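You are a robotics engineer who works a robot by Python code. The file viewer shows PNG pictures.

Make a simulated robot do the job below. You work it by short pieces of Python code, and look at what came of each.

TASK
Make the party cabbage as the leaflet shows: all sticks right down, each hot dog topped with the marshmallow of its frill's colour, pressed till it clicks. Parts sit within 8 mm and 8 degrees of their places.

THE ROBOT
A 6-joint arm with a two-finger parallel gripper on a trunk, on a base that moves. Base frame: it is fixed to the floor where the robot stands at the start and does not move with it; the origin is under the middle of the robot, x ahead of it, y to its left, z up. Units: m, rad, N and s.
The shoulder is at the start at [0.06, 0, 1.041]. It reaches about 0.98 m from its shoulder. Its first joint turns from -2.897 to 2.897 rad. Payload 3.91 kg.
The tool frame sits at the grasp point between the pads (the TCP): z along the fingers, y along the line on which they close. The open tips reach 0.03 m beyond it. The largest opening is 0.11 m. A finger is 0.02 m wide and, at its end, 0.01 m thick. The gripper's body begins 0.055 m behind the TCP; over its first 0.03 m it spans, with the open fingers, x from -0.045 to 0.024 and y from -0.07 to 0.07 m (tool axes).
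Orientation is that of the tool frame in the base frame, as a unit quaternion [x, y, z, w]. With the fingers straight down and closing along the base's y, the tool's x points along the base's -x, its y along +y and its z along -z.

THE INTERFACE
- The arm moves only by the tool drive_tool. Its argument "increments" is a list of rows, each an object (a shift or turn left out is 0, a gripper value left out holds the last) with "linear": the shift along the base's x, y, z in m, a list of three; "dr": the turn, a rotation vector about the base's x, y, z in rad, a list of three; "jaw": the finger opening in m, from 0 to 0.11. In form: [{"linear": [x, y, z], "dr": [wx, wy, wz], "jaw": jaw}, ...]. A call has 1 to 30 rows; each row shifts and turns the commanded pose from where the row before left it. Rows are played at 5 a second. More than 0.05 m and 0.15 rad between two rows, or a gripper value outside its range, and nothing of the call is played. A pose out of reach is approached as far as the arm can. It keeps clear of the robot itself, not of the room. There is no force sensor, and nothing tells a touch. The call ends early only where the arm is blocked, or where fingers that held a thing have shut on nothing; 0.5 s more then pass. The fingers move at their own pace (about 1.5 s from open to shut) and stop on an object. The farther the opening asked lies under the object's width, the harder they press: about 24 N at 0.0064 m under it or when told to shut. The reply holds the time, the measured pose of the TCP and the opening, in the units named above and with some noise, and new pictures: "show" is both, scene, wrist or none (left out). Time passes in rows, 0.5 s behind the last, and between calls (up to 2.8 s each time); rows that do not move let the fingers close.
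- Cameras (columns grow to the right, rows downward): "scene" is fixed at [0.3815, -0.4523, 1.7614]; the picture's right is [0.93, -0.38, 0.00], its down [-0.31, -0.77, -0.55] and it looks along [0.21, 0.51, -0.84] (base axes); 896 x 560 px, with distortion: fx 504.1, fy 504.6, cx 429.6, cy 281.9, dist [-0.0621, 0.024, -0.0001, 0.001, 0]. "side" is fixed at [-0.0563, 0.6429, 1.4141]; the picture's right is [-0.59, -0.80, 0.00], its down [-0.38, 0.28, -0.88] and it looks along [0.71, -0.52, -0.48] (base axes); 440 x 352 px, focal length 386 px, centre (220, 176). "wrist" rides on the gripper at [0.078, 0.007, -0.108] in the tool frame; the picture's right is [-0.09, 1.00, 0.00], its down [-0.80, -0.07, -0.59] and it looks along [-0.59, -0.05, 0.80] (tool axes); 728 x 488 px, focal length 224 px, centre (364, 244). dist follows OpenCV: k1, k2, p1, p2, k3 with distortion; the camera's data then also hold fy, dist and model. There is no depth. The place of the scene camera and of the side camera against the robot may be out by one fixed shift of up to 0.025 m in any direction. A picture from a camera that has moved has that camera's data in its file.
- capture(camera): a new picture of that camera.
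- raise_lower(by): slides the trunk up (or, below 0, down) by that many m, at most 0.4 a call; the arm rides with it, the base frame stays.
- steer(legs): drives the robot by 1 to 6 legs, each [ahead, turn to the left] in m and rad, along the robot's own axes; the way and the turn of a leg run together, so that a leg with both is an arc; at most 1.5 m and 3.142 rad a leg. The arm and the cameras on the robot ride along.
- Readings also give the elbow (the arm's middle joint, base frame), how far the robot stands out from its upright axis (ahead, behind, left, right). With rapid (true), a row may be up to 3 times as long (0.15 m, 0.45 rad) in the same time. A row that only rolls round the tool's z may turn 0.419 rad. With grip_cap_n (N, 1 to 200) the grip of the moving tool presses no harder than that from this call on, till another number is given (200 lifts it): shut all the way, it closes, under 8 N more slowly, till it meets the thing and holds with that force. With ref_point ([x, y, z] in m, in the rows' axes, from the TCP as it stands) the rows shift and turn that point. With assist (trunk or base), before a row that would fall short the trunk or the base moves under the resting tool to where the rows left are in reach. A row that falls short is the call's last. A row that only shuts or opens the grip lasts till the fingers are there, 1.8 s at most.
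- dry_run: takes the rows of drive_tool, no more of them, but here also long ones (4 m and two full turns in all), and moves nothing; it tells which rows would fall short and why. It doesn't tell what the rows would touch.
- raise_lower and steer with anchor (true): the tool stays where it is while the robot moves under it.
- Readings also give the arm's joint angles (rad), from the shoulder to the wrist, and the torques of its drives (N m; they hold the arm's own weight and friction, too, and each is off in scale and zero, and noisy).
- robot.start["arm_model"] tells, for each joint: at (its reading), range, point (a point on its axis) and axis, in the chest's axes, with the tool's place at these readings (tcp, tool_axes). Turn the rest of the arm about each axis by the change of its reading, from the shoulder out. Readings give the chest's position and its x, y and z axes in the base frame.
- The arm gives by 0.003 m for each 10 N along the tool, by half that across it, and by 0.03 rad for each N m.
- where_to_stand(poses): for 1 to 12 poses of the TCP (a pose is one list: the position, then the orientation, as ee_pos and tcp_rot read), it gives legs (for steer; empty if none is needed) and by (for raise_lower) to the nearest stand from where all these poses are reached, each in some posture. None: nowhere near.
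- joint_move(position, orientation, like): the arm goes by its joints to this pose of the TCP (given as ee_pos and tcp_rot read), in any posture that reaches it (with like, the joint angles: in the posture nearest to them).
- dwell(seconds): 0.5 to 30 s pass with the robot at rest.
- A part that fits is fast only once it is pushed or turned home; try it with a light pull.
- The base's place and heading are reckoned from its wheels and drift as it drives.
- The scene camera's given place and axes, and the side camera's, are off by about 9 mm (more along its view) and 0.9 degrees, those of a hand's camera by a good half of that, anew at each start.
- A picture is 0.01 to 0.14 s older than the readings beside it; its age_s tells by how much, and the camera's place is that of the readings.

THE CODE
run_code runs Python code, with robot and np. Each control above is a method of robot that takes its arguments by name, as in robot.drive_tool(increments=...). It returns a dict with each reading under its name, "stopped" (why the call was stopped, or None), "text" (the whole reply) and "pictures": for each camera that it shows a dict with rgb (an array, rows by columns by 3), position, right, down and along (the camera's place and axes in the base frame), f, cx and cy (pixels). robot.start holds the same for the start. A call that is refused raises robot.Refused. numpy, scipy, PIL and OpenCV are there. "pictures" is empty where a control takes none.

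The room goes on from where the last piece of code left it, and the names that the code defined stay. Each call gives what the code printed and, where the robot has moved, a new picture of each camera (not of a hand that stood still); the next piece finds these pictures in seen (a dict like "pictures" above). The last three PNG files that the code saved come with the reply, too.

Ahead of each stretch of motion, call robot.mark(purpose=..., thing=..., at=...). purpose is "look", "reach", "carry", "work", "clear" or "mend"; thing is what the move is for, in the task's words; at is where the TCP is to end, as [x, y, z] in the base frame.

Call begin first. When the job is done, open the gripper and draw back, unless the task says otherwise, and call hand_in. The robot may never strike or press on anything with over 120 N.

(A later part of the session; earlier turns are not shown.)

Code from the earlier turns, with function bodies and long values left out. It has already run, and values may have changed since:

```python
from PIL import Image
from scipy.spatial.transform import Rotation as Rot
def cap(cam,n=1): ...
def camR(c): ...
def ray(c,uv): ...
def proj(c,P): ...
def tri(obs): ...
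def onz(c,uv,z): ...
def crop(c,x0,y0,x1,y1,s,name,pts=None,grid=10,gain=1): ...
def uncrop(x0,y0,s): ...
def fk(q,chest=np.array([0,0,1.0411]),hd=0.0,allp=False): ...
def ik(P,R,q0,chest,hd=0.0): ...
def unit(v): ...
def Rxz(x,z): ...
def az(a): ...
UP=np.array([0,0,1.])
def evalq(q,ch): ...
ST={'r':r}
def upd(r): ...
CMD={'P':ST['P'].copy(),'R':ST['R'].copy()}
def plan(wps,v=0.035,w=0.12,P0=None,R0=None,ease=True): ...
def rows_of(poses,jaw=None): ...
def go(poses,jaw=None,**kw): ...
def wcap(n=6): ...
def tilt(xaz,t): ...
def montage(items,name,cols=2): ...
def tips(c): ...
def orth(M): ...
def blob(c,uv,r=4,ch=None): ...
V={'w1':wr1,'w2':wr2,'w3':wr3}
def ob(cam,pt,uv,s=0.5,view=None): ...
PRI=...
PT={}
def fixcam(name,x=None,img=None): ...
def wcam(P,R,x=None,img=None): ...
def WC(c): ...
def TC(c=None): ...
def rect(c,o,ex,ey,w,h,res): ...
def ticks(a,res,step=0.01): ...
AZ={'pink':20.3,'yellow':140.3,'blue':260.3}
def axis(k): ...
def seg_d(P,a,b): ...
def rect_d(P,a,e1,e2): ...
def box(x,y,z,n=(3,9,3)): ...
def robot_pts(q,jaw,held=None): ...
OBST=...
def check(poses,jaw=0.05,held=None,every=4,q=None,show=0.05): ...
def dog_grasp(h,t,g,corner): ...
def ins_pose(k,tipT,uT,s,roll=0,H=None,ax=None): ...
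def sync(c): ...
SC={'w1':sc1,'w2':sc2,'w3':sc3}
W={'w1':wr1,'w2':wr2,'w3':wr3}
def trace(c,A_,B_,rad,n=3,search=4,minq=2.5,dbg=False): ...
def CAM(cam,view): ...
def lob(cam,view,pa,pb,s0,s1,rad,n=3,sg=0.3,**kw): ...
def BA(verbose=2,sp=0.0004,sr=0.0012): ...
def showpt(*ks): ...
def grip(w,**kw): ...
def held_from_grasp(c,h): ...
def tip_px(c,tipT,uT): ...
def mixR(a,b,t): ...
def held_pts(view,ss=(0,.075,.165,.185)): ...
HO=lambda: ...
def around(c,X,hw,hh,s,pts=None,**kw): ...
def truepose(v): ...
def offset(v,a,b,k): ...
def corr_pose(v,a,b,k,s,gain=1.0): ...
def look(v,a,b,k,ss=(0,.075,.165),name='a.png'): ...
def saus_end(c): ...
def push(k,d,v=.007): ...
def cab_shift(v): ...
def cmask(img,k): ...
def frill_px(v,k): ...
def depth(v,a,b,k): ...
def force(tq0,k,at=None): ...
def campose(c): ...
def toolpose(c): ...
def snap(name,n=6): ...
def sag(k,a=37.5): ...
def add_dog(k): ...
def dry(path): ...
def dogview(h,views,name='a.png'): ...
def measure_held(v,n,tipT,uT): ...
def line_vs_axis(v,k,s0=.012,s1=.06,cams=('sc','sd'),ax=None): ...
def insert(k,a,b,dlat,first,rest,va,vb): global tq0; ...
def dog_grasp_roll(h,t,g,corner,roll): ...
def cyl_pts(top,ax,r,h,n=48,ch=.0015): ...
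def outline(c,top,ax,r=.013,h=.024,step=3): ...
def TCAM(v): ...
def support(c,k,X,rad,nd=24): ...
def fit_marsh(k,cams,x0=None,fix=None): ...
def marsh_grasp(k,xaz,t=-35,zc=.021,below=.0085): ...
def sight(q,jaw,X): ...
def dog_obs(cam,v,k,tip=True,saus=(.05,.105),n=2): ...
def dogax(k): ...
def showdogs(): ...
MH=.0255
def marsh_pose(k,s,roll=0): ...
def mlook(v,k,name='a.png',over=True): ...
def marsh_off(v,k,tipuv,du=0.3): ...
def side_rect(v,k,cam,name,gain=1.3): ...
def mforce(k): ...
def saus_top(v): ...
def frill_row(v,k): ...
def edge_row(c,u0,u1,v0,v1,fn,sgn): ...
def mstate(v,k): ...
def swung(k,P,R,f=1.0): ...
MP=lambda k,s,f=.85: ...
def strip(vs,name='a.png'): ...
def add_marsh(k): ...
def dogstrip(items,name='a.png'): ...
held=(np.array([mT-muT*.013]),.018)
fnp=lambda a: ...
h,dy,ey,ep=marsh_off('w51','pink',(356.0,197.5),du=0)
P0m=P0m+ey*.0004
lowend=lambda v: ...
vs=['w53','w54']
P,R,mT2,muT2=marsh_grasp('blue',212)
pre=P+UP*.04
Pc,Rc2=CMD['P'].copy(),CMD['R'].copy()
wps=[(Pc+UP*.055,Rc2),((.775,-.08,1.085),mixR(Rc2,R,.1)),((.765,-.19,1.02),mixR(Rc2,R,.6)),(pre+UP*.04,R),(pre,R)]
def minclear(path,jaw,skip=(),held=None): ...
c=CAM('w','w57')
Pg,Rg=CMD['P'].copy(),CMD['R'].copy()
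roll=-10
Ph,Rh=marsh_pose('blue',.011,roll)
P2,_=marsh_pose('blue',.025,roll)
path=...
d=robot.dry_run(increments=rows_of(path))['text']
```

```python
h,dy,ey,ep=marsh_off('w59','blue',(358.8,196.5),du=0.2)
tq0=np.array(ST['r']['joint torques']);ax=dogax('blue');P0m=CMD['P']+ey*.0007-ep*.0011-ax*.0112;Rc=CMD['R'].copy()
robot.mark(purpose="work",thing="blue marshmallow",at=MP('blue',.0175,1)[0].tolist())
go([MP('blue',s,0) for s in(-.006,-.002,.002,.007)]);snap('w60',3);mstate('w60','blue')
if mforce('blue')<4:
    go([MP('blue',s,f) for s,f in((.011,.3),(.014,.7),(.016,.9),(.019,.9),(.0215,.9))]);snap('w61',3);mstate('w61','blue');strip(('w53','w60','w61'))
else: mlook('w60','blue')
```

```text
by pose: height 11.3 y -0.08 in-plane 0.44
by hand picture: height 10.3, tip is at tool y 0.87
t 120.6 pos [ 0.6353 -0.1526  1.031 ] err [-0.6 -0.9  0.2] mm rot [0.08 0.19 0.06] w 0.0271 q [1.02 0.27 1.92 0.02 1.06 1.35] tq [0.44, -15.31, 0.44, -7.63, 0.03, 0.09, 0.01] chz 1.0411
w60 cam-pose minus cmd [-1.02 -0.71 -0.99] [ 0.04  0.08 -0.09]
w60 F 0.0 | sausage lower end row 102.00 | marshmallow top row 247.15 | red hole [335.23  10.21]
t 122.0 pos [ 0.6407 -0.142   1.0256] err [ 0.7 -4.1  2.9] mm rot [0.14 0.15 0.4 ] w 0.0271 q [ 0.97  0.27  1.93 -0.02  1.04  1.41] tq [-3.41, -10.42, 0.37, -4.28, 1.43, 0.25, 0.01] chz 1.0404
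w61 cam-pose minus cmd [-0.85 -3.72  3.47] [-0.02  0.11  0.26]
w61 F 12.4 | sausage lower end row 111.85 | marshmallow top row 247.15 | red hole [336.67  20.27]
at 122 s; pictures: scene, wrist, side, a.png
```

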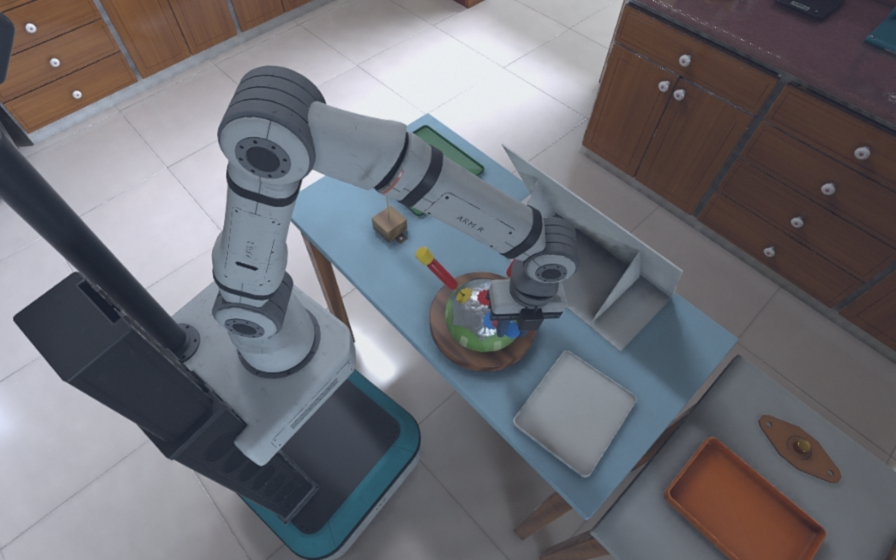

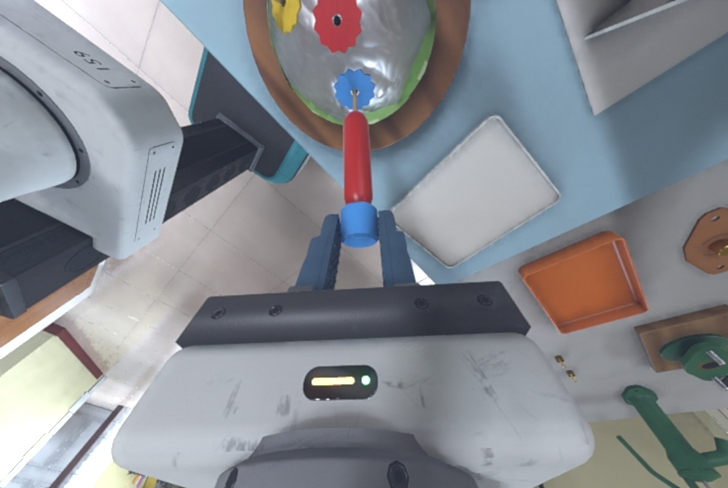

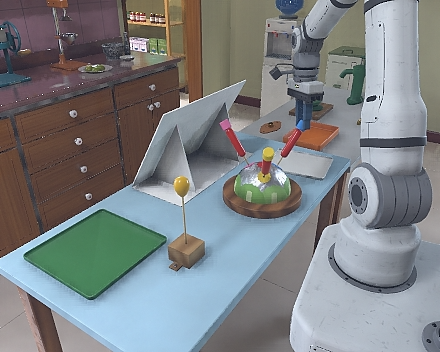

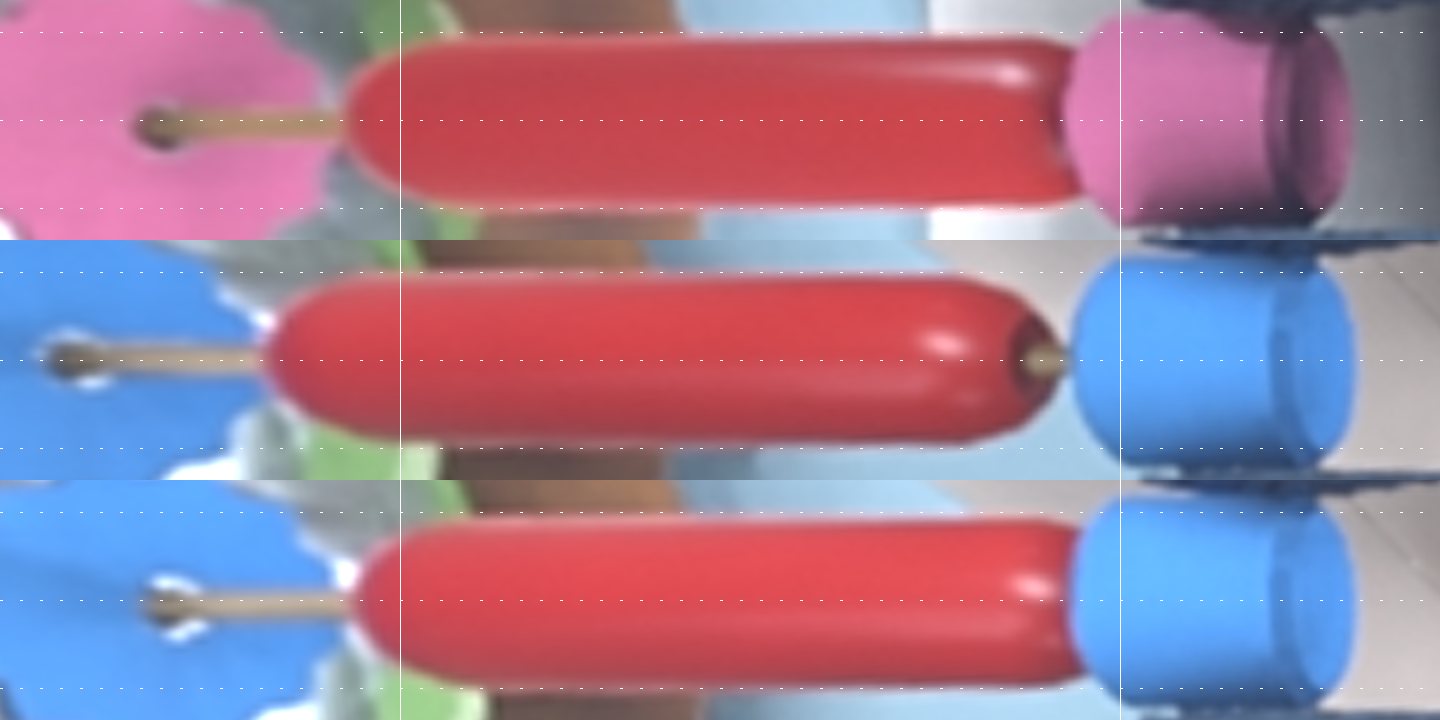

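```python
go([MP('blue',s,.9) for s in(.0175,.015,.0128)]);snap('w62',3);mstate('w62','blue')
vs=['w61','w62']
if abs(lowend('w62')-lowend('w61'))<1.0:
    go([MP('blue',s,.9) for s in(.016,.018)]);snap('w63',3);mstate('w63','blue');vs.append('w63')
strip(vs)
# the balloon, from the pictures so far
PT['bfoot']=PT['blockhole'].copy();PT['btop']=PT['balloon'].copy()
ims=[]
for cam,v in(('w','w30'),('w','w3'),('sd','w20'),('sc','w20'),('w','w1'),('w','w36')):
    c=TCAM(v) if cam=='w' else CAM(cam,v);o=PT['blockhole']+UP*.07;ex=unit(np.cross(o-c['position'],UP));print(v,ex)
    ims.append(ticks(rect(c,o,ex,-UP,.06,.24,.00025),.00025))
Image.fromarray(np.hstack(ims)).save('b.png');showpt('blockhole','balloon')
```

```text
t 123.0 pos [ 0.639  -0.144   1.0285] err [-0.1 -1.2 -1.3] mm rot [0.2  0.06 0.24] w 0.0271 q [ 0.98  0.26  1.93 -0.02  1.05  1.4 ] tq [0.5, -15.16, 0.17, -8.0, 0.11, 0.23, -0.02] chz 1.0401
w62 cam-pose minus cmd [ 0.71 -0.87 -1.04] [0.34 0.02 0.21]
w62 F 0.4 | sausage lower end row 111.96 | marshmallow top row 247.16 | red hole [336.33  18.42]
t 123.6 pos [ 0.6395 -0.1421  1.0258] err [-0.1 -2.2  0.3] mm rot [0.2  0.06 0.4 ] w 0.0271 q [ 0.98  0.27  1.93 -0.02  1.04  1.41] tq [-1.58, -14.42, 0.29, -5.96, 0.56, 0.16, 0.08] chz 1.0402
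w63 cam-pose minus cmd [ 0.64 -2.08 -0.03] [0.33 0.08 0.25]
w63 F 5.0 | sausage lower end row 111.84 | marshmallow top row 247.15 | red hole [336.74  20.73]
w30 [ 0.9373  0.3484 -0.    ]
w3 [ 0.4377  0.8991 -0.    ]
w20 [-0.5063 -0.8624  0.    ]
w20 [ 0.9685 -0.249   0.    ]
w1 [-0.1783 -0.984   0.    ]
w36 [ 0.989   0.1479 -0.    ]
blockhole [0.5608 0.3012 0.8402] [0.7 0.7 1. ]
balloon [0.5659 0.3033 0.9914] [1.6 1.4 1.7]
at 124 s; pictures: scene, wrist, side, a.png, b.png
```

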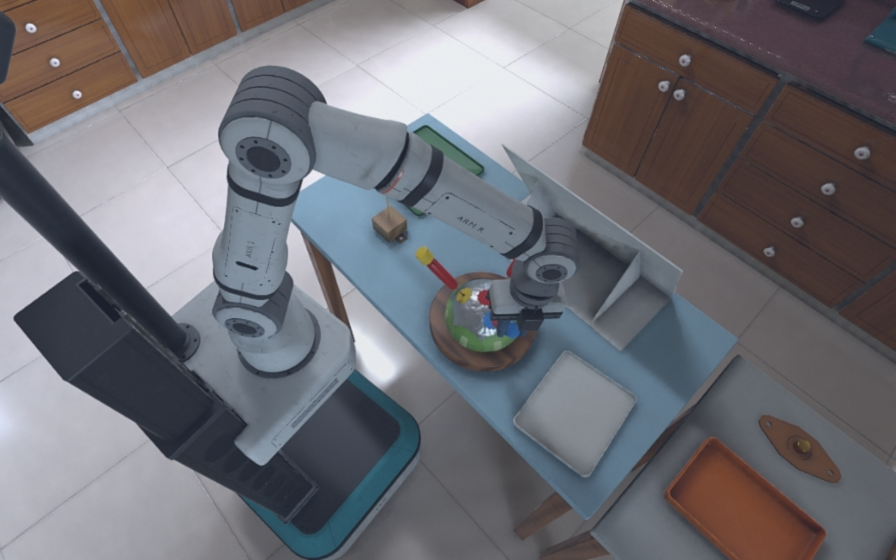

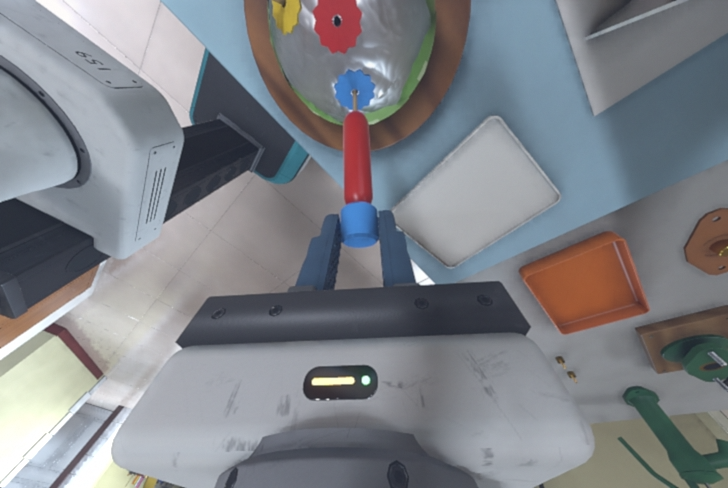

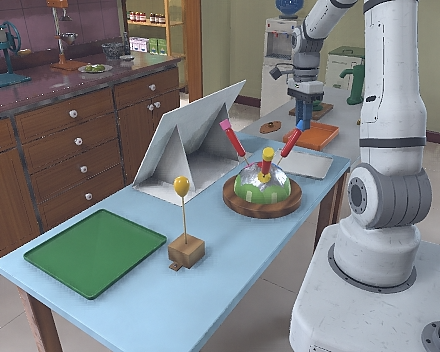

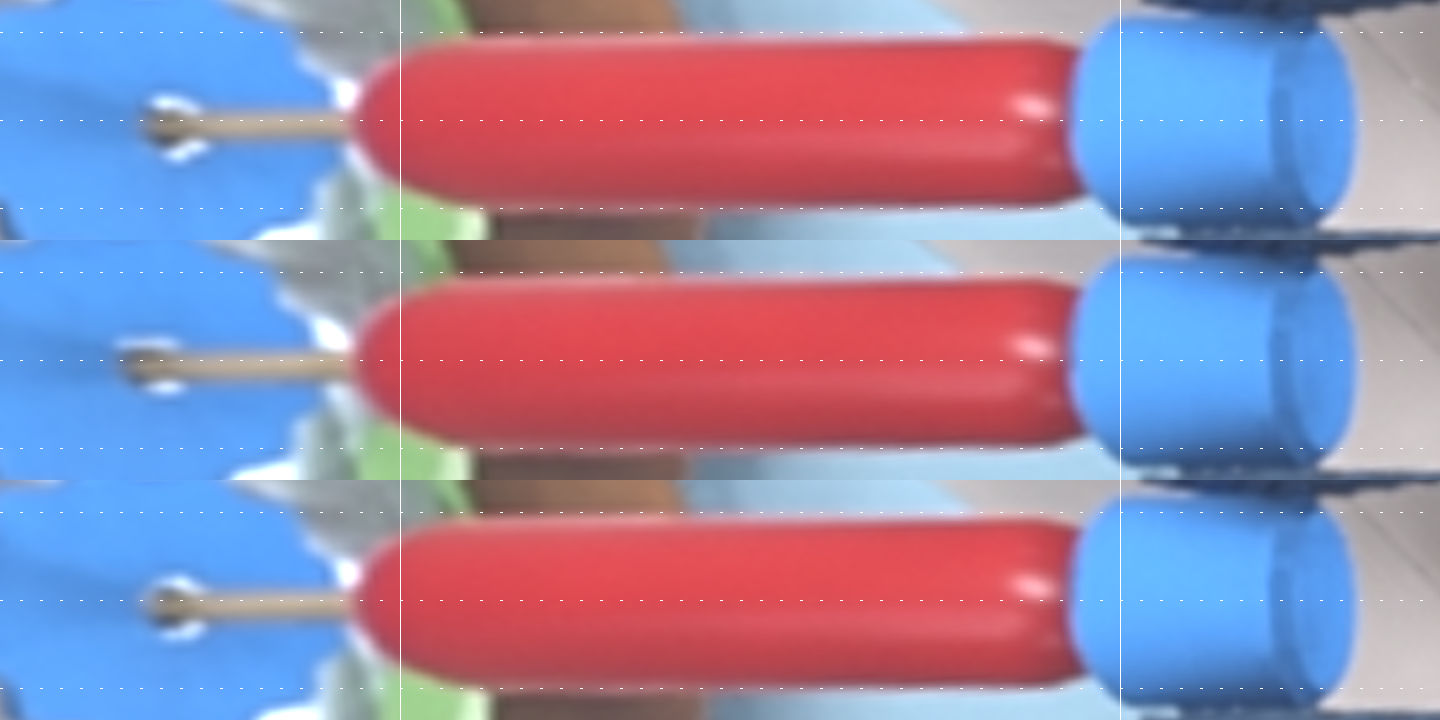

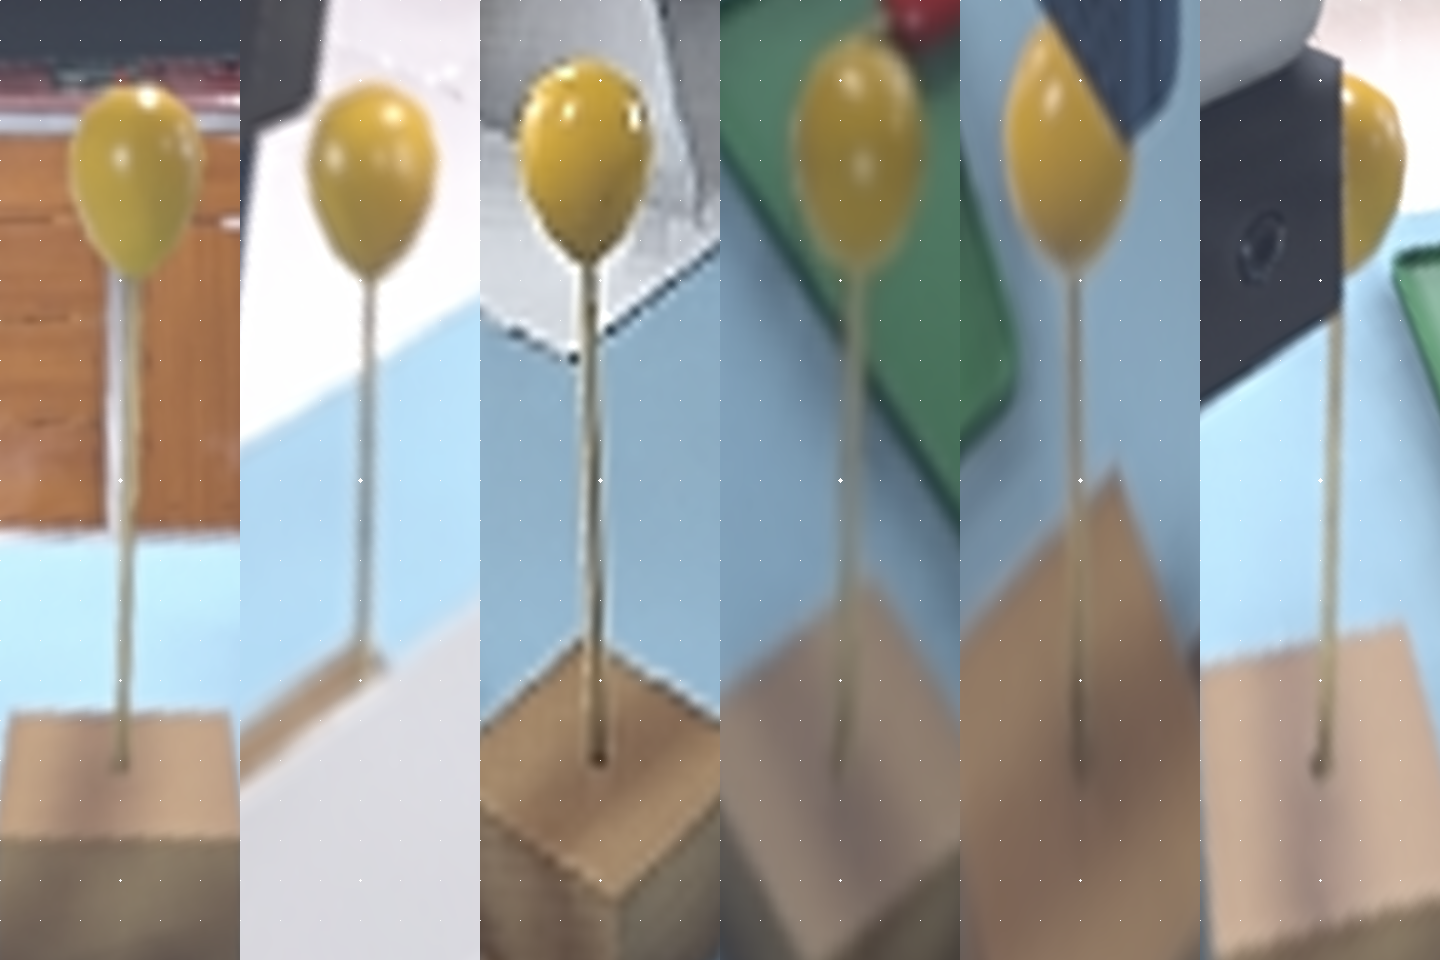

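```python
add_marsh('blue')
R=tilt(110,-20);B0=np.array([.5652,.3028,.991]);G=B0-R[:,1]*((B0-PT['blockhole'])@R[:,1]);P=G-R[:,2]*.018;pre=P-R[:,2]*.045;print(G)
Pc,Rc2=CMD['P'].copy(),CMD['R'].copy()
wps=[(Pc+UP*.055,Rc2),((.63,-.04,1.11),mixR(Rc2,R,.2)),((.565,.25,1.115),mixR(Rc2,R,.9)),(pre-R[:,2]*.03,R),(pre,R)]
path=plan(wps,v=.036,w=.12)
q=check(path+[(P,R)],.062);print(len(path))
d=robot.dry_run(increments=rows_of(path))['text'];print(d);assert 'every row' in d
assert minclear(path,.062,[('fing','dog_blue')])>.015
robot.mark(purpose="clear",thing="blue marshmallow",at=path[3][0].tolist())
grip(.044);go(path[:4],jaw=.062)
robot.mark(purpose="reach",thing="balloon stick",at=P.tolist())
go(path[4:]);snap('w64')
pts=[B0,PT['blockhole']]
montage([around(CAM('w','w64'),B0-UP*.05,70,90,4,pts),around(CAM('sd','w64'),B0-UP*.03,46,60,6,pts)],'b.png')
dogstrip([('sd','w64','pink'),('sd','w64','blue'),('sc','w64','pink'),('sc','w64','yellow')])
```

```text
[0.5608 0.3012 0.991 ]
0 [ 0.6396 -0.1399  1.0425] [ 0.97  0.24  1.91 -0.02  1.08  1.42]  
4 [ 0.6304 -0.0465  1.1076] [ 0.75  0.06  1.96 -0.07  1.19  1.54]  
8 [0.6018 0.0858 1.1122] [ 0.35 -0.06  2.09 -0.18  1.17  1.78]  
12 [0.5721 0.2183 1.1145] [-0.09 -0.03  2.06 -0.28  1.23  2.04]  
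16 [0.5515 0.3265 1.066 ] [-0.36  0.16  1.99 -0.33  1.19  2.24]  
18 [0.5587 0.307  1.0079] [-0.32  0.21  2.1  -0.37  1.02  2.26]  
  near: fing-balloon 4@18, fing-dog_blue 18@0
18
every row is in reach
t 124.4 w 0.0443 None [0.56, -15.61, 0.22, -7.31, 0.07, 0.06, -0.03]
t 125.7 pos [ 0.6342 -0.0795  1.0974] err [ 0.4 -0.6 -1.1] mm rot [ 0.27  0.02 -0.17] w 0.0623 q [ 0.83  0.11  1.93 -0.05  1.18  1.49] tq [0.45, -12.65, 0.23, -8.51, 0.07, 0.19, 0.0] chz 1.0401
t 129.0 pos [0.5529 0.3202 1.0502] err [-0.5 -1.2 -0. ] mm rot [0.27 0.29 0.14] w 0.0623 q [-0.35  0.17  2.03 -0.33  1.14  2.24] tq [0.69, -12.68, 0.34, -7.2, -0.22, 0.18, -0.04] chz 1.0401
w64 cam-pose minus cmd [-0.5  -0.58 -0.  ] [0.22 0.26 0.05]
crop origin 294 76 scale 4
crop origin 135 137 scale 6
at 129 s; pictures: scene, wrist, side, b.png, a.png
```

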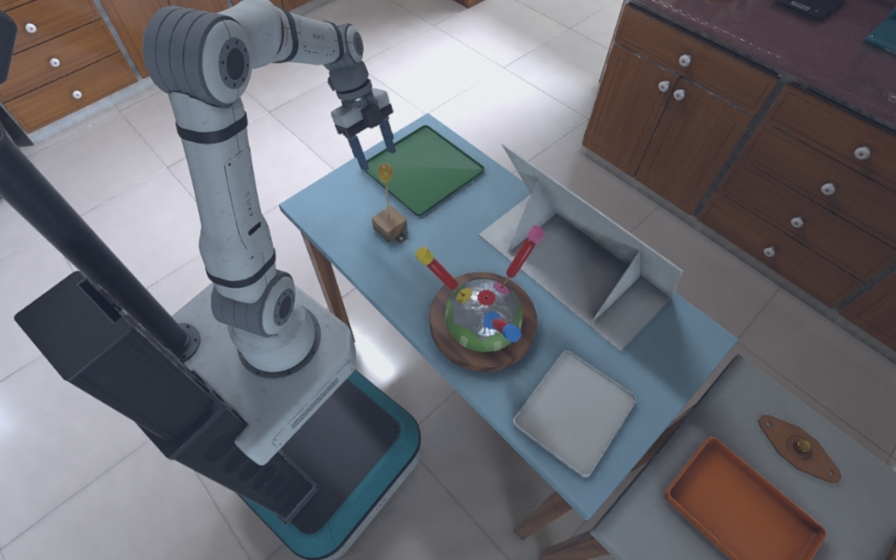

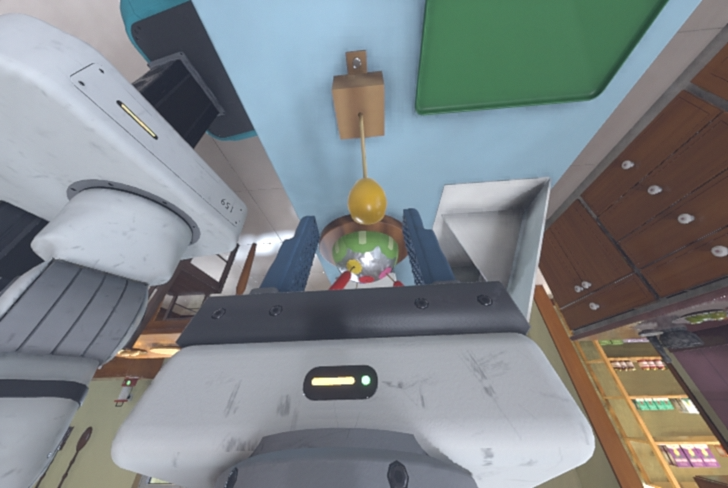

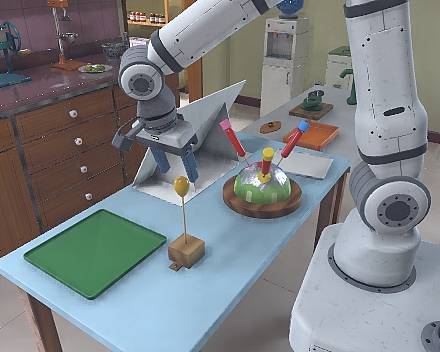

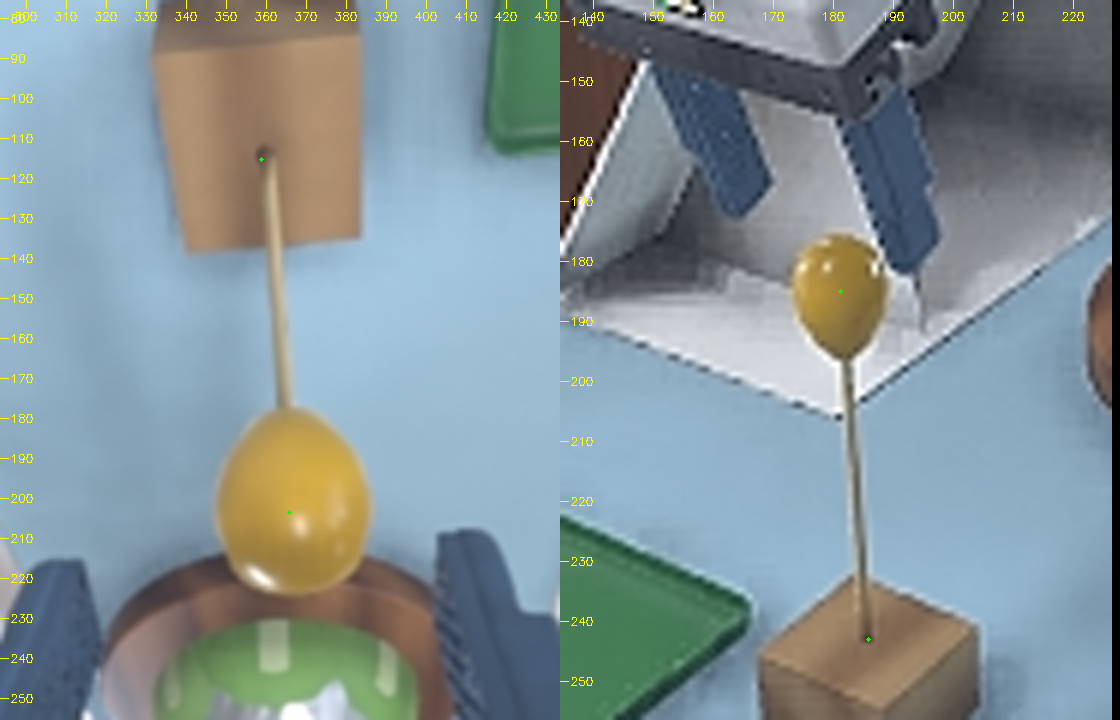

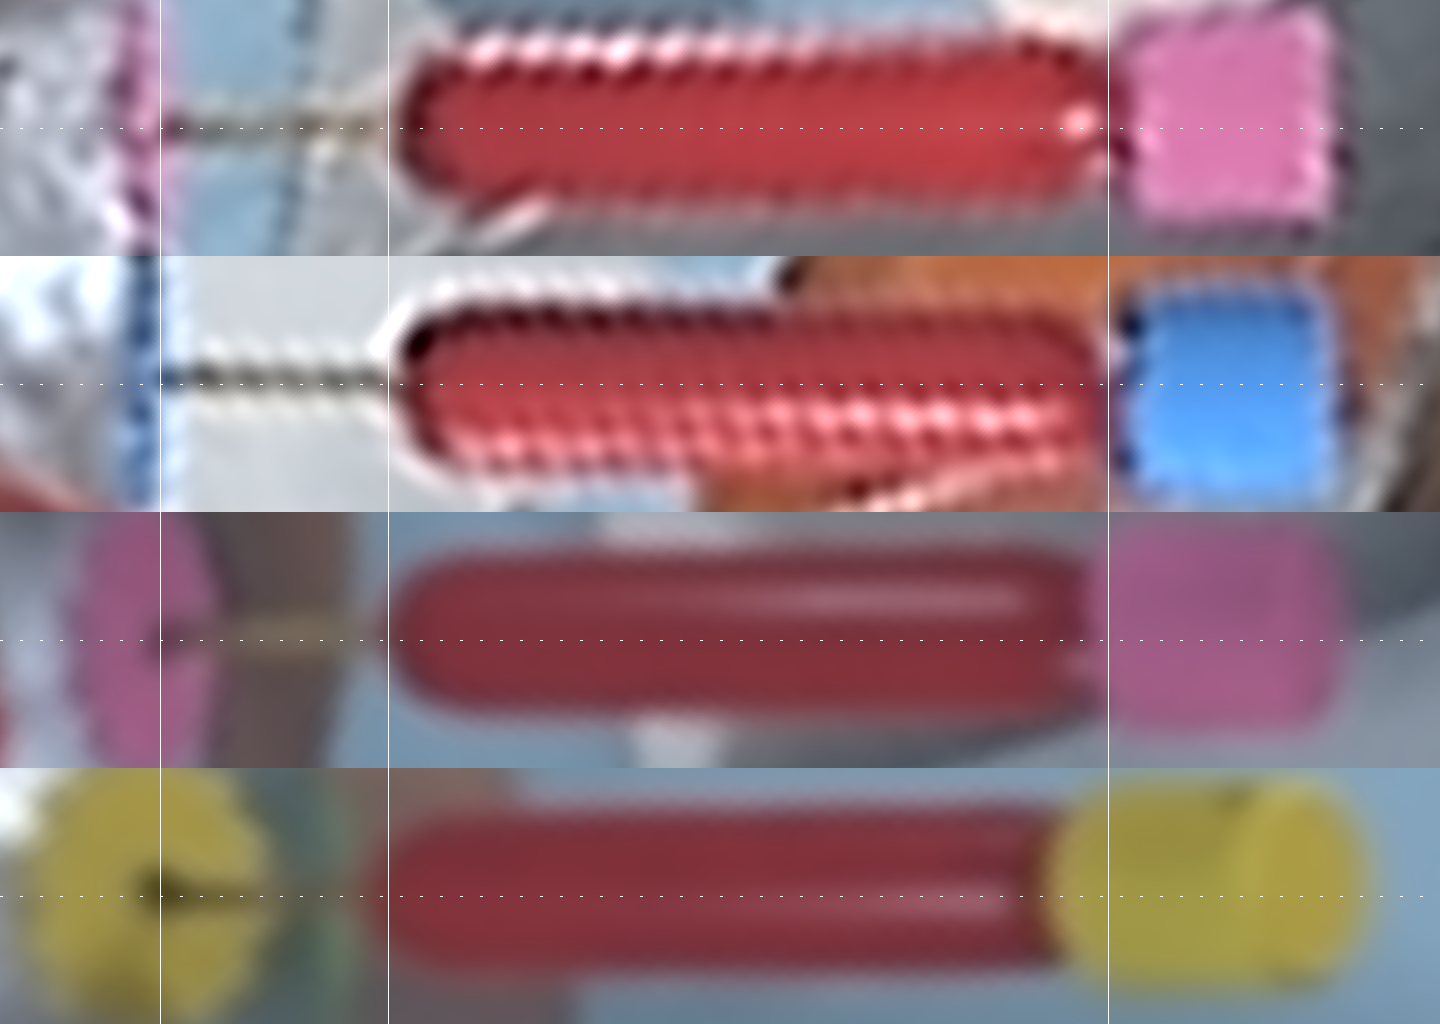

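```python
P=P+R[:,1]*.001
go(plan([(P,R)],v=0.018));grip(0.0,grip_cap_n=12);snap('w65',4)
Pg,Rg=CMD['P'].copy(),CMD['R'].copy()
robot.mark(purpose="carry",thing="balloon stick",at=(Pg+PT['red']-PT['blockhole']-UP*.01).tolist())
if ST['r']['gripper_width']>.025:
    go(plan([(Pg+UP*.065,Rg)],v=0.018));snap('w66')
    its=[]
    for v,dz in(('w65',0),('w66',.065)):
        pts=[G+UP*dz,PT['blockhole'],G+UP*(dz-.186)]
        its+=[around(CAM('w',v),G+UP*(dz-.07),60,90,4,pts),around(CAM('sd',v),G+UP*(dz-.08),40,60,6,pts),around(CAM('sc',v),G+UP*(dz-.08),30,45,8,pts)]
    montage(its,'a.png',cols=3)
```

```text
t 130.2 pos [0.559  0.306  1.0084] err [-0.6 -1.3  0.5] mm rot [0.27 0.29 0.14] w 0.0623 q [-0.32  0.22  2.1  -0.36  1.02  2.25] tq [-0.23, -13.16, 0.4, -7.25, -0.37, 0.19, 0.07] chz 1.0401
t 131.8 w 0.032 None [0.19, -14.0, 0.39, -6.8, -0.29, 0.07, 0.07]
w65 cam-pose minus cmd [ 1.78 -1.43  0.95] [0.14 0.22 0.12]
t 133.2 pos [0.5596 0.3047 1.0726] err [-0.  -2.6 -0.3] mm rot [0.27 0.29 0.14] w 0.032 q [-0.32  0.13  2.01 -0.33  1.18  2.18] tq [0.48, -12.52, 0.21, -7.88, -0.39, 0.28, 0.03] chz 1.0401
w66 cam-pose minus cmd [ 0.36 -1.12 -0.97] [0.22 0.19 0.14]
crop origin 296 77 scale 4
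crop origin 144 157 scale 6
crop origin 355 153 scale 8
crop origin 296 78 scale 4
crop origin 143 131 scale 6
crop origin 353 132 scale 8
at 133 s; pictures: scene, wrist, side, a.png
```

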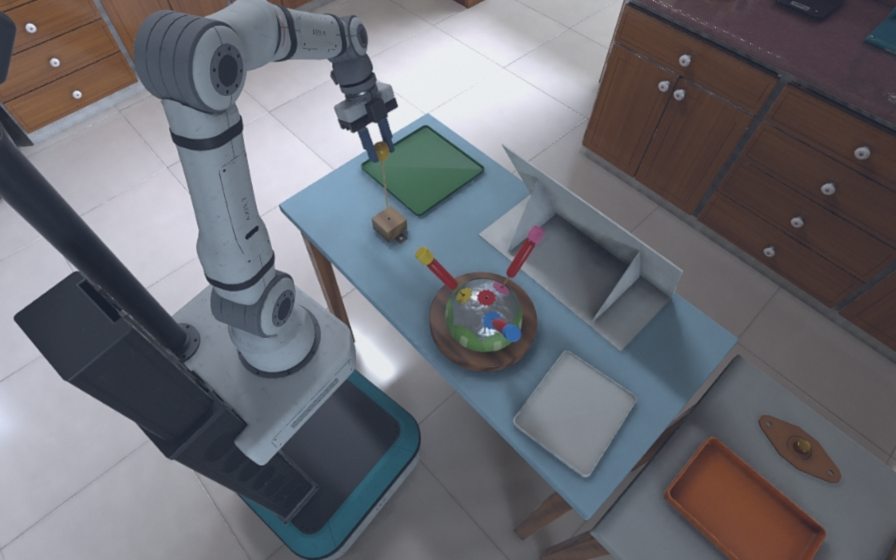

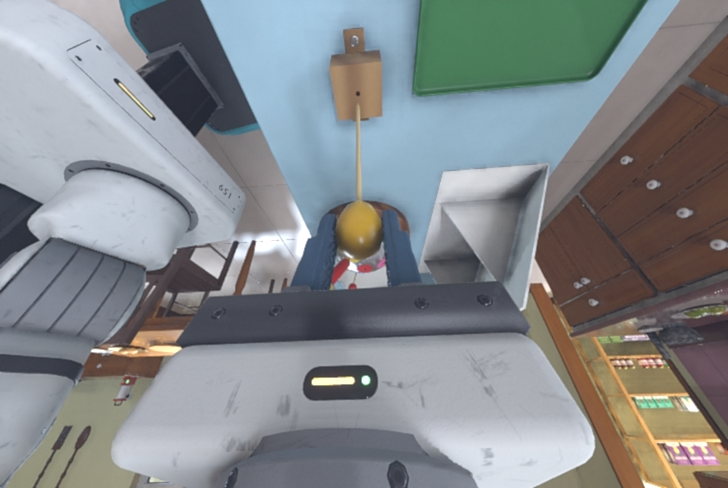

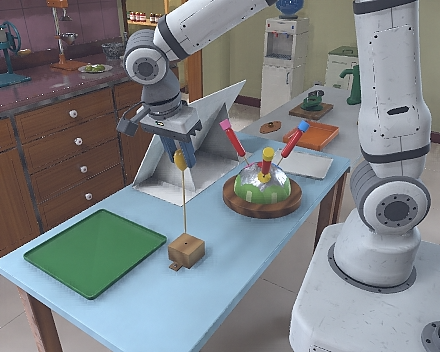

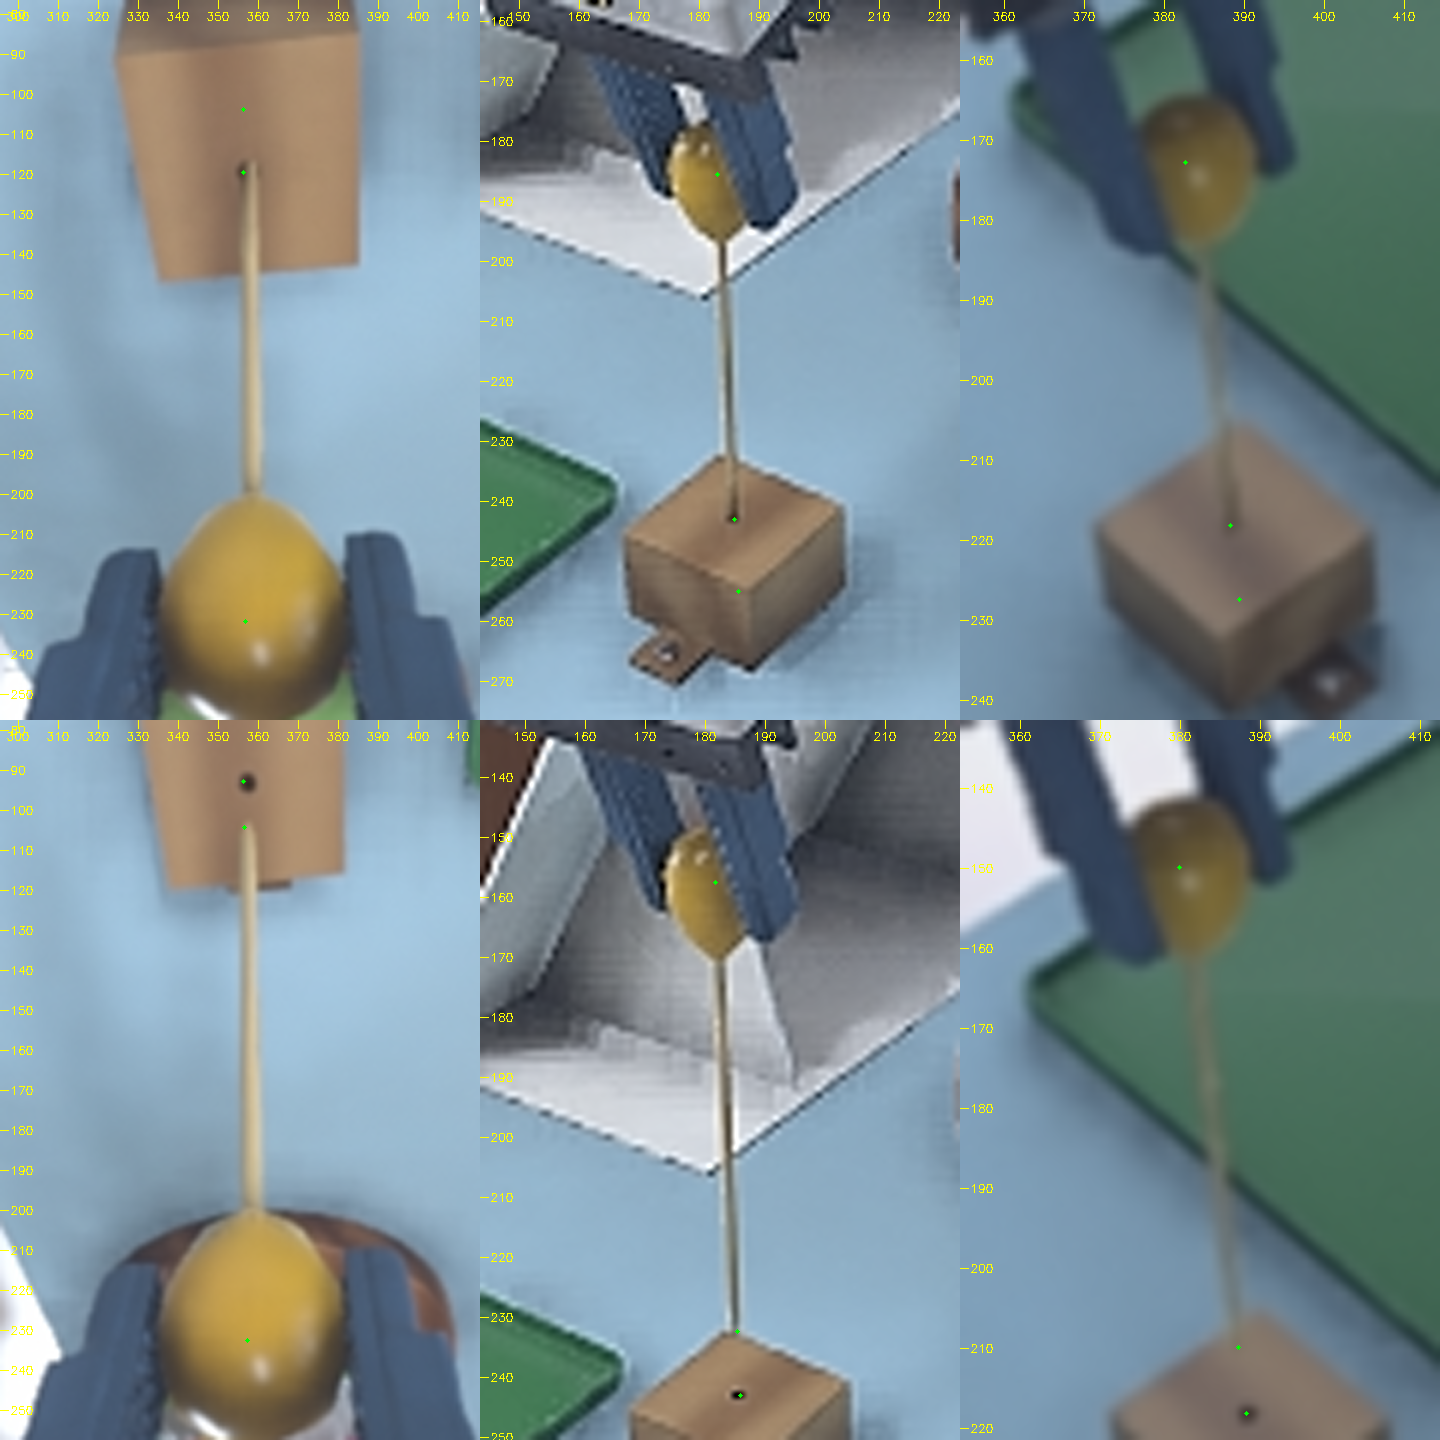

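```python
V['w66']=W['w66'];Pw,Rw=toolpose(W['w66'])
PT['t_a4']=Rw.T@(G+R[:,1]*.001+UP*(.065-.187)-Pw);PT['t_b4']=Rw.T@(G+R[:,1]*.001+UP*.065-Pw);PRI['t_a4']=(PT['t_a4'].copy(),.004);PRI['t_b4']=(PT['t_b4'].copy(),.003)
c=CAM('w','w66');ob('w66','blockhole',blob(c,uncrop(296,78,4)(247,62),4,ch=0),.3);ob('w66','t_a4',uncrop(296,78,4)(247,101),.8)
ob('sc','blockhole',blob(SC['w66'],uncrop(353,132,8)(287,693),2.5,ch=0),.3);ob('sd','t_a4',uncrop(143,131,6)(256,612),.8,'w66')
for cam in('w','sc','sd'): print(cam,len(lob(cam,'w66','t_a4','t_b4',.035 if cam=='w' else .012,.14,.002,4)))
BA(sp=.0007,sr=.003);showpt('t_a4','t_b4')
AZ_=AZ.copy()
Ph,Rh=corr_pose('w66','t_a4','t_b4','red',.010);print(np.degrees(Rot.from_matrix(Rh@CMD['R'].T).as_rotvec()))
del OBST['balloon']
held=(np.array([PT['t_a4']+(PT['t_b4']-PT['t_a4'])*t for t in np.linspace(0,1,12)]),.003)
path=plan([((.60,.24,1.135),mixR(Rg,Rh,.4)),((.655,.09,1.15),Rh),(Ph+UP*.022,Rh),(Ph,Rh)],v=.03)
q=check(path,.032,held);check([(Ph-UP*.06,Rh)],.06,q=q)
d=robot.dry_run(increments=rows_of(path))['text'];print(d);assert 'every row' in d
assert minclear(path,.032,[('held','cabbage'),('held','block')],held)>.025
go(path);snap('w67');offset('w67','t_a4','t_b4','red');look('w67','t_a4','t_b4','red',ss=(0,.04,.15))
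```

```text
w 4
sc 4
sd 4
rms 0.42 0.36 w [ 6.6  4.8 -4.3  6.9  9.6 -2.3] +- [0.5 0.4 0.5 1.7 2.  1.6]
  res ('sc', None, 'blkA') [-1.4  0.9]
t_a4 [0.0647 0.0006 0.193 ] [0.7 0.5 2. ]
t_b4 [0.002  0.0007 0.0169] [1.6 0.5 2.9]
[ 0.2578 -0.1704 -0.    ]
0 [0.5656 0.2973 1.0821] [-0.29  0.11  2.   -0.34  1.2   2.16]  
4 [0.6116 0.2085 1.1382] [-0.05  0.01  1.96 -0.36  1.26  1.9 ]  
8 [0.6521 0.0972 1.1492] [ 0.25 -0.01  1.95 -0.37  1.19  1.61]  
12 [ 0.6551 -0.0132  1.1365] [ 0.54 -0.02  2.   -0.37  1.06  1.35]  
13 [ 0.6551 -0.0139  1.1223] [ 0.54 -0.01  2.03 -0.38  1.02  1.36]  
  near: held-cabbage 7@13, held-block 11@0, held-dog_yellow 45@10
0 [ 0.6551 -0.0139  1.0623] [ 0.54  0.05  2.13 -0.42  0.86  1.45]  
  near: 
every row is in reach
t 136.5 pos [ 0.6547 -0.014   1.1217] err [-0.4 -0.1 -0.6] mm rot [-0.08  0.53  0.12] w 0.032 q [ 0.54 -0.01  2.03 -0.38  1.02  1.36] tq [0.68, -9.46, 0.23, -8.7, -0.26, -0.16, -0.03] chz 1.0401
w67 cam-pose minus cmd [-0.64 -0.54 -0.21] [-0.07  0.38  0.18]
height 10.2  lateral (tool y, in plane) -0.42 -0.05 mm; angle [ 0.17  0.01 -0.  ]
crop origin 312 54 scale 7
crop origin 312 54 scale 7
crop origin 443 238 scale 7
crop origin 219 102 scale 7
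at 136 s; pictures: scene, wrist, side, a.png
```

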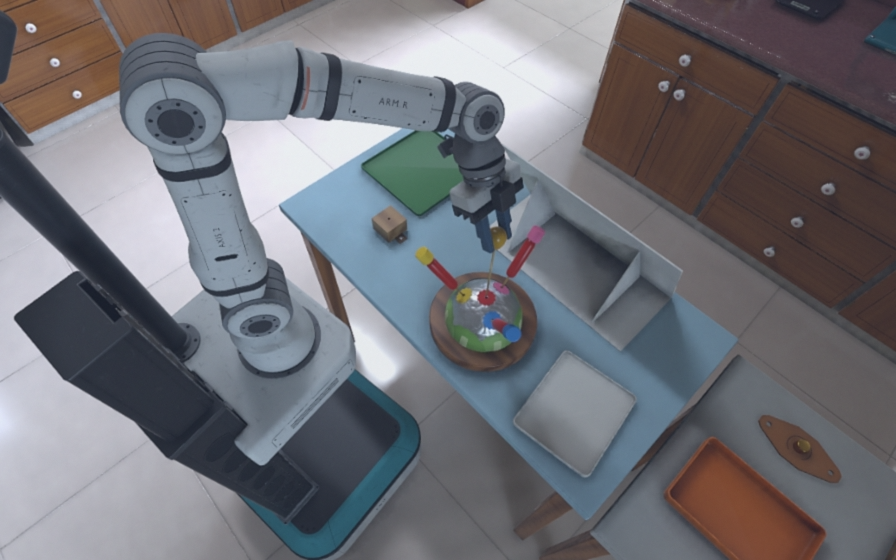

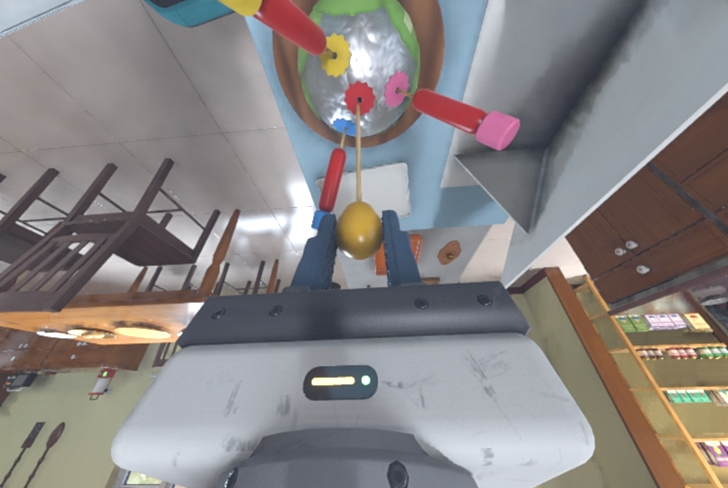

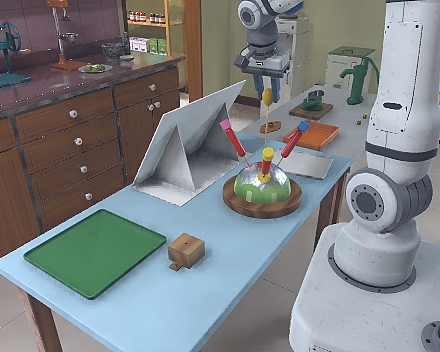

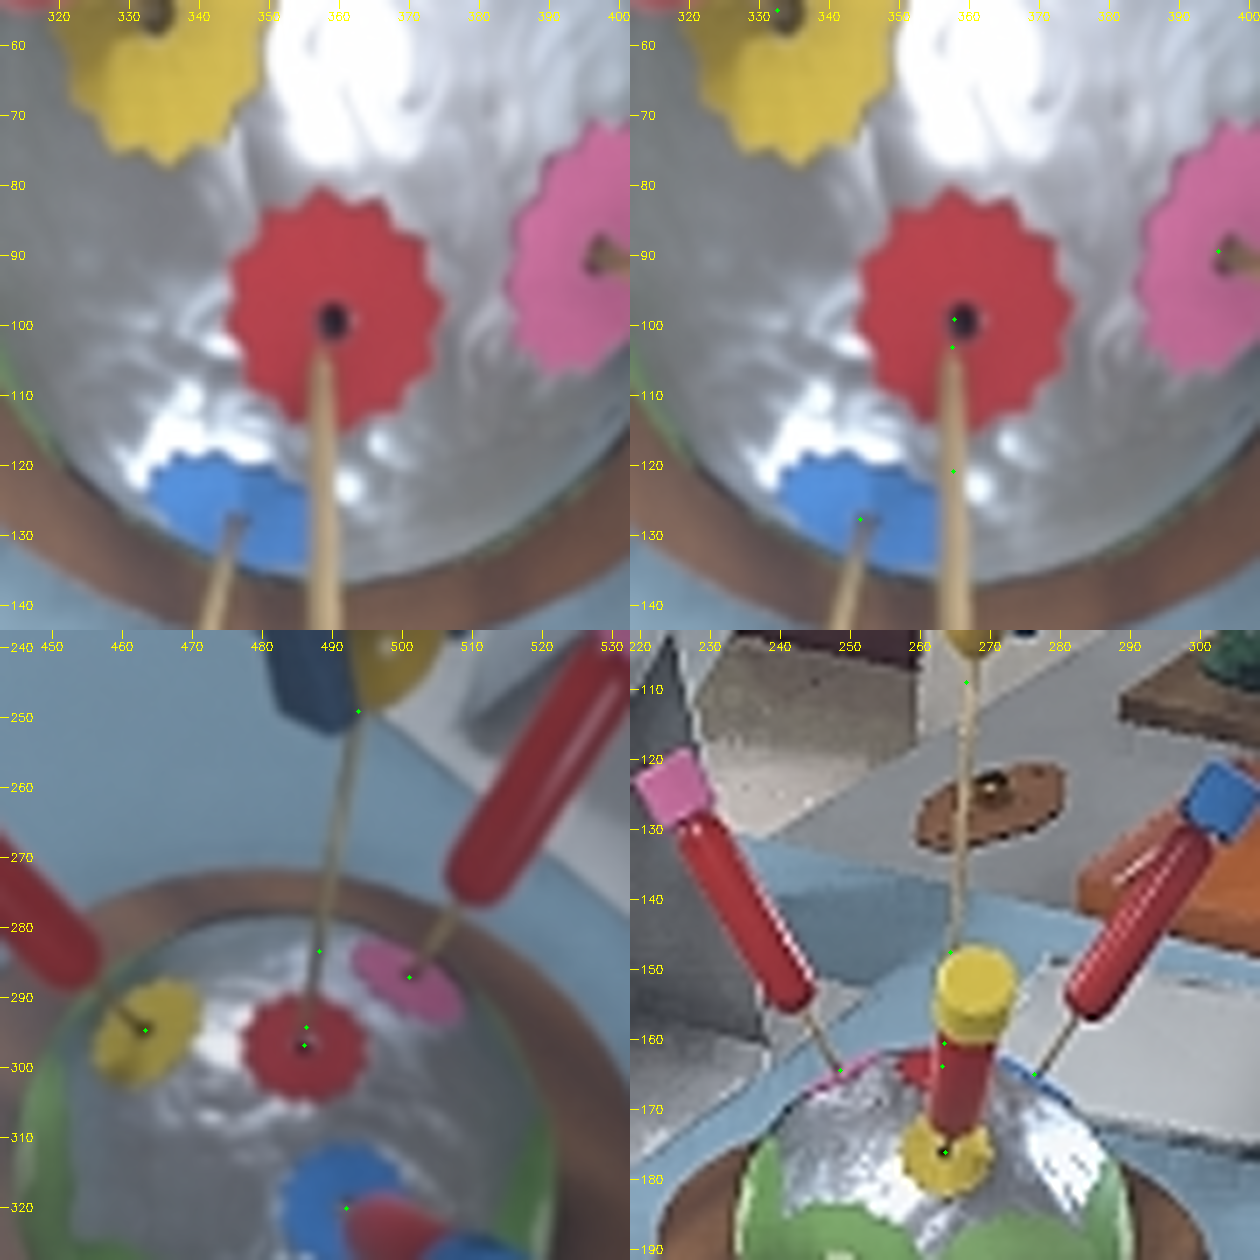

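```python
V['w67']=W['w67'];c=CAM('w','w67');ob('w67','red',blob(c,uncrop(312,54,7)(333,321),3,ch=0),.25)
lob('sc','w67','t_a4','t_b4',.07,.13,.002,3,dbg=True);lob('sd','w67','t_a4','t_b4',.045,.075,.002,1,dbg=True)
BA(sp=.0007,sr=.003);tip,u,s,lat=offset('w67','t_a4','t_b4','red');assert np.linalg.norm(lat)<.004
tq0=np.array(ST['r']['joint torques']);Pc,Rc=CMD['P']-lat-UP*s,CMD['R'].copy()
robot.mark(purpose="work",thing="balloon stick",at=(Pc-UP*.046).tolist())
go([(Pc-UP*x,Rc) for x in(-.006,-.001,.004,.012)]);snap('w68',4);F=force(tq0,'red');print('F',F)
fb=lambda a:a[...,0]-a[...,2]
btop=lambda v:edge_row(W[v],358,368,245,275,fb,-1)
print(btop('w67'),btop('w68'));look('w68','t_a4','t_b4','red',ss=(.04,.15));line_vs_axis('w68','red',.06,.12)
```

```text
[6.21 0.15] hw 1.1
    [ 9.79 -0.1 ] hw 1.1
    [7.89 0.1 ] hw 1.1
    [12.27  0.5 ] hw 0.7
rms 0.43 0.37 w [ 6.6  4.8 -4.3  7.4  9.6 -2.6] +- [0.5 0.4 0.5 1.7 1.9 1.6]
  res ('sc', None, 'blkA') [-1.4  0.9]
  lres ('sd', 'w66', 't_a4') [182. 198.] -0.6
height 9.3  lateral (tool y, in plane) -1.89 0.07 mm; angle [ 0.04 -0.25  0.  ]
t 137.8 pos [ 0.6548 -0.0141  1.1007] err [-2.  -0.9 -0.3] mm rot [0.01 0.46 0.14] w 0.032 q [ 0.54  0.01  2.06 -0.39  0.97  1.39] tq [0.05, -10.19, 0.37, -8.72, -0.32, -0.06, -0.02] chz 1.0401
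w68 cam-pose minus cmd [-1.09 -0.05 -0.93] [-0.05  0.48  0.14]
F -1.0
258.85101664153757 258.8635334516376
crop origin 311 63 scale 7
crop origin 311 63 scale 7
crop origin 448 211 scale 7
crop origin 220 71 scale 7
sc
    [2.27 0.4 ] hw 1.1
    [5.89 0.15] hw 1.1
    [8.18 0.15] hw 1.1
sd
    [14.54 -0.  ] hw 0.7
    [11.6  -0.25] hw 0.7
    [11.51 -0.25] hw 0.8
at 138 s; pictures: scene, wrist, side, a.png
```

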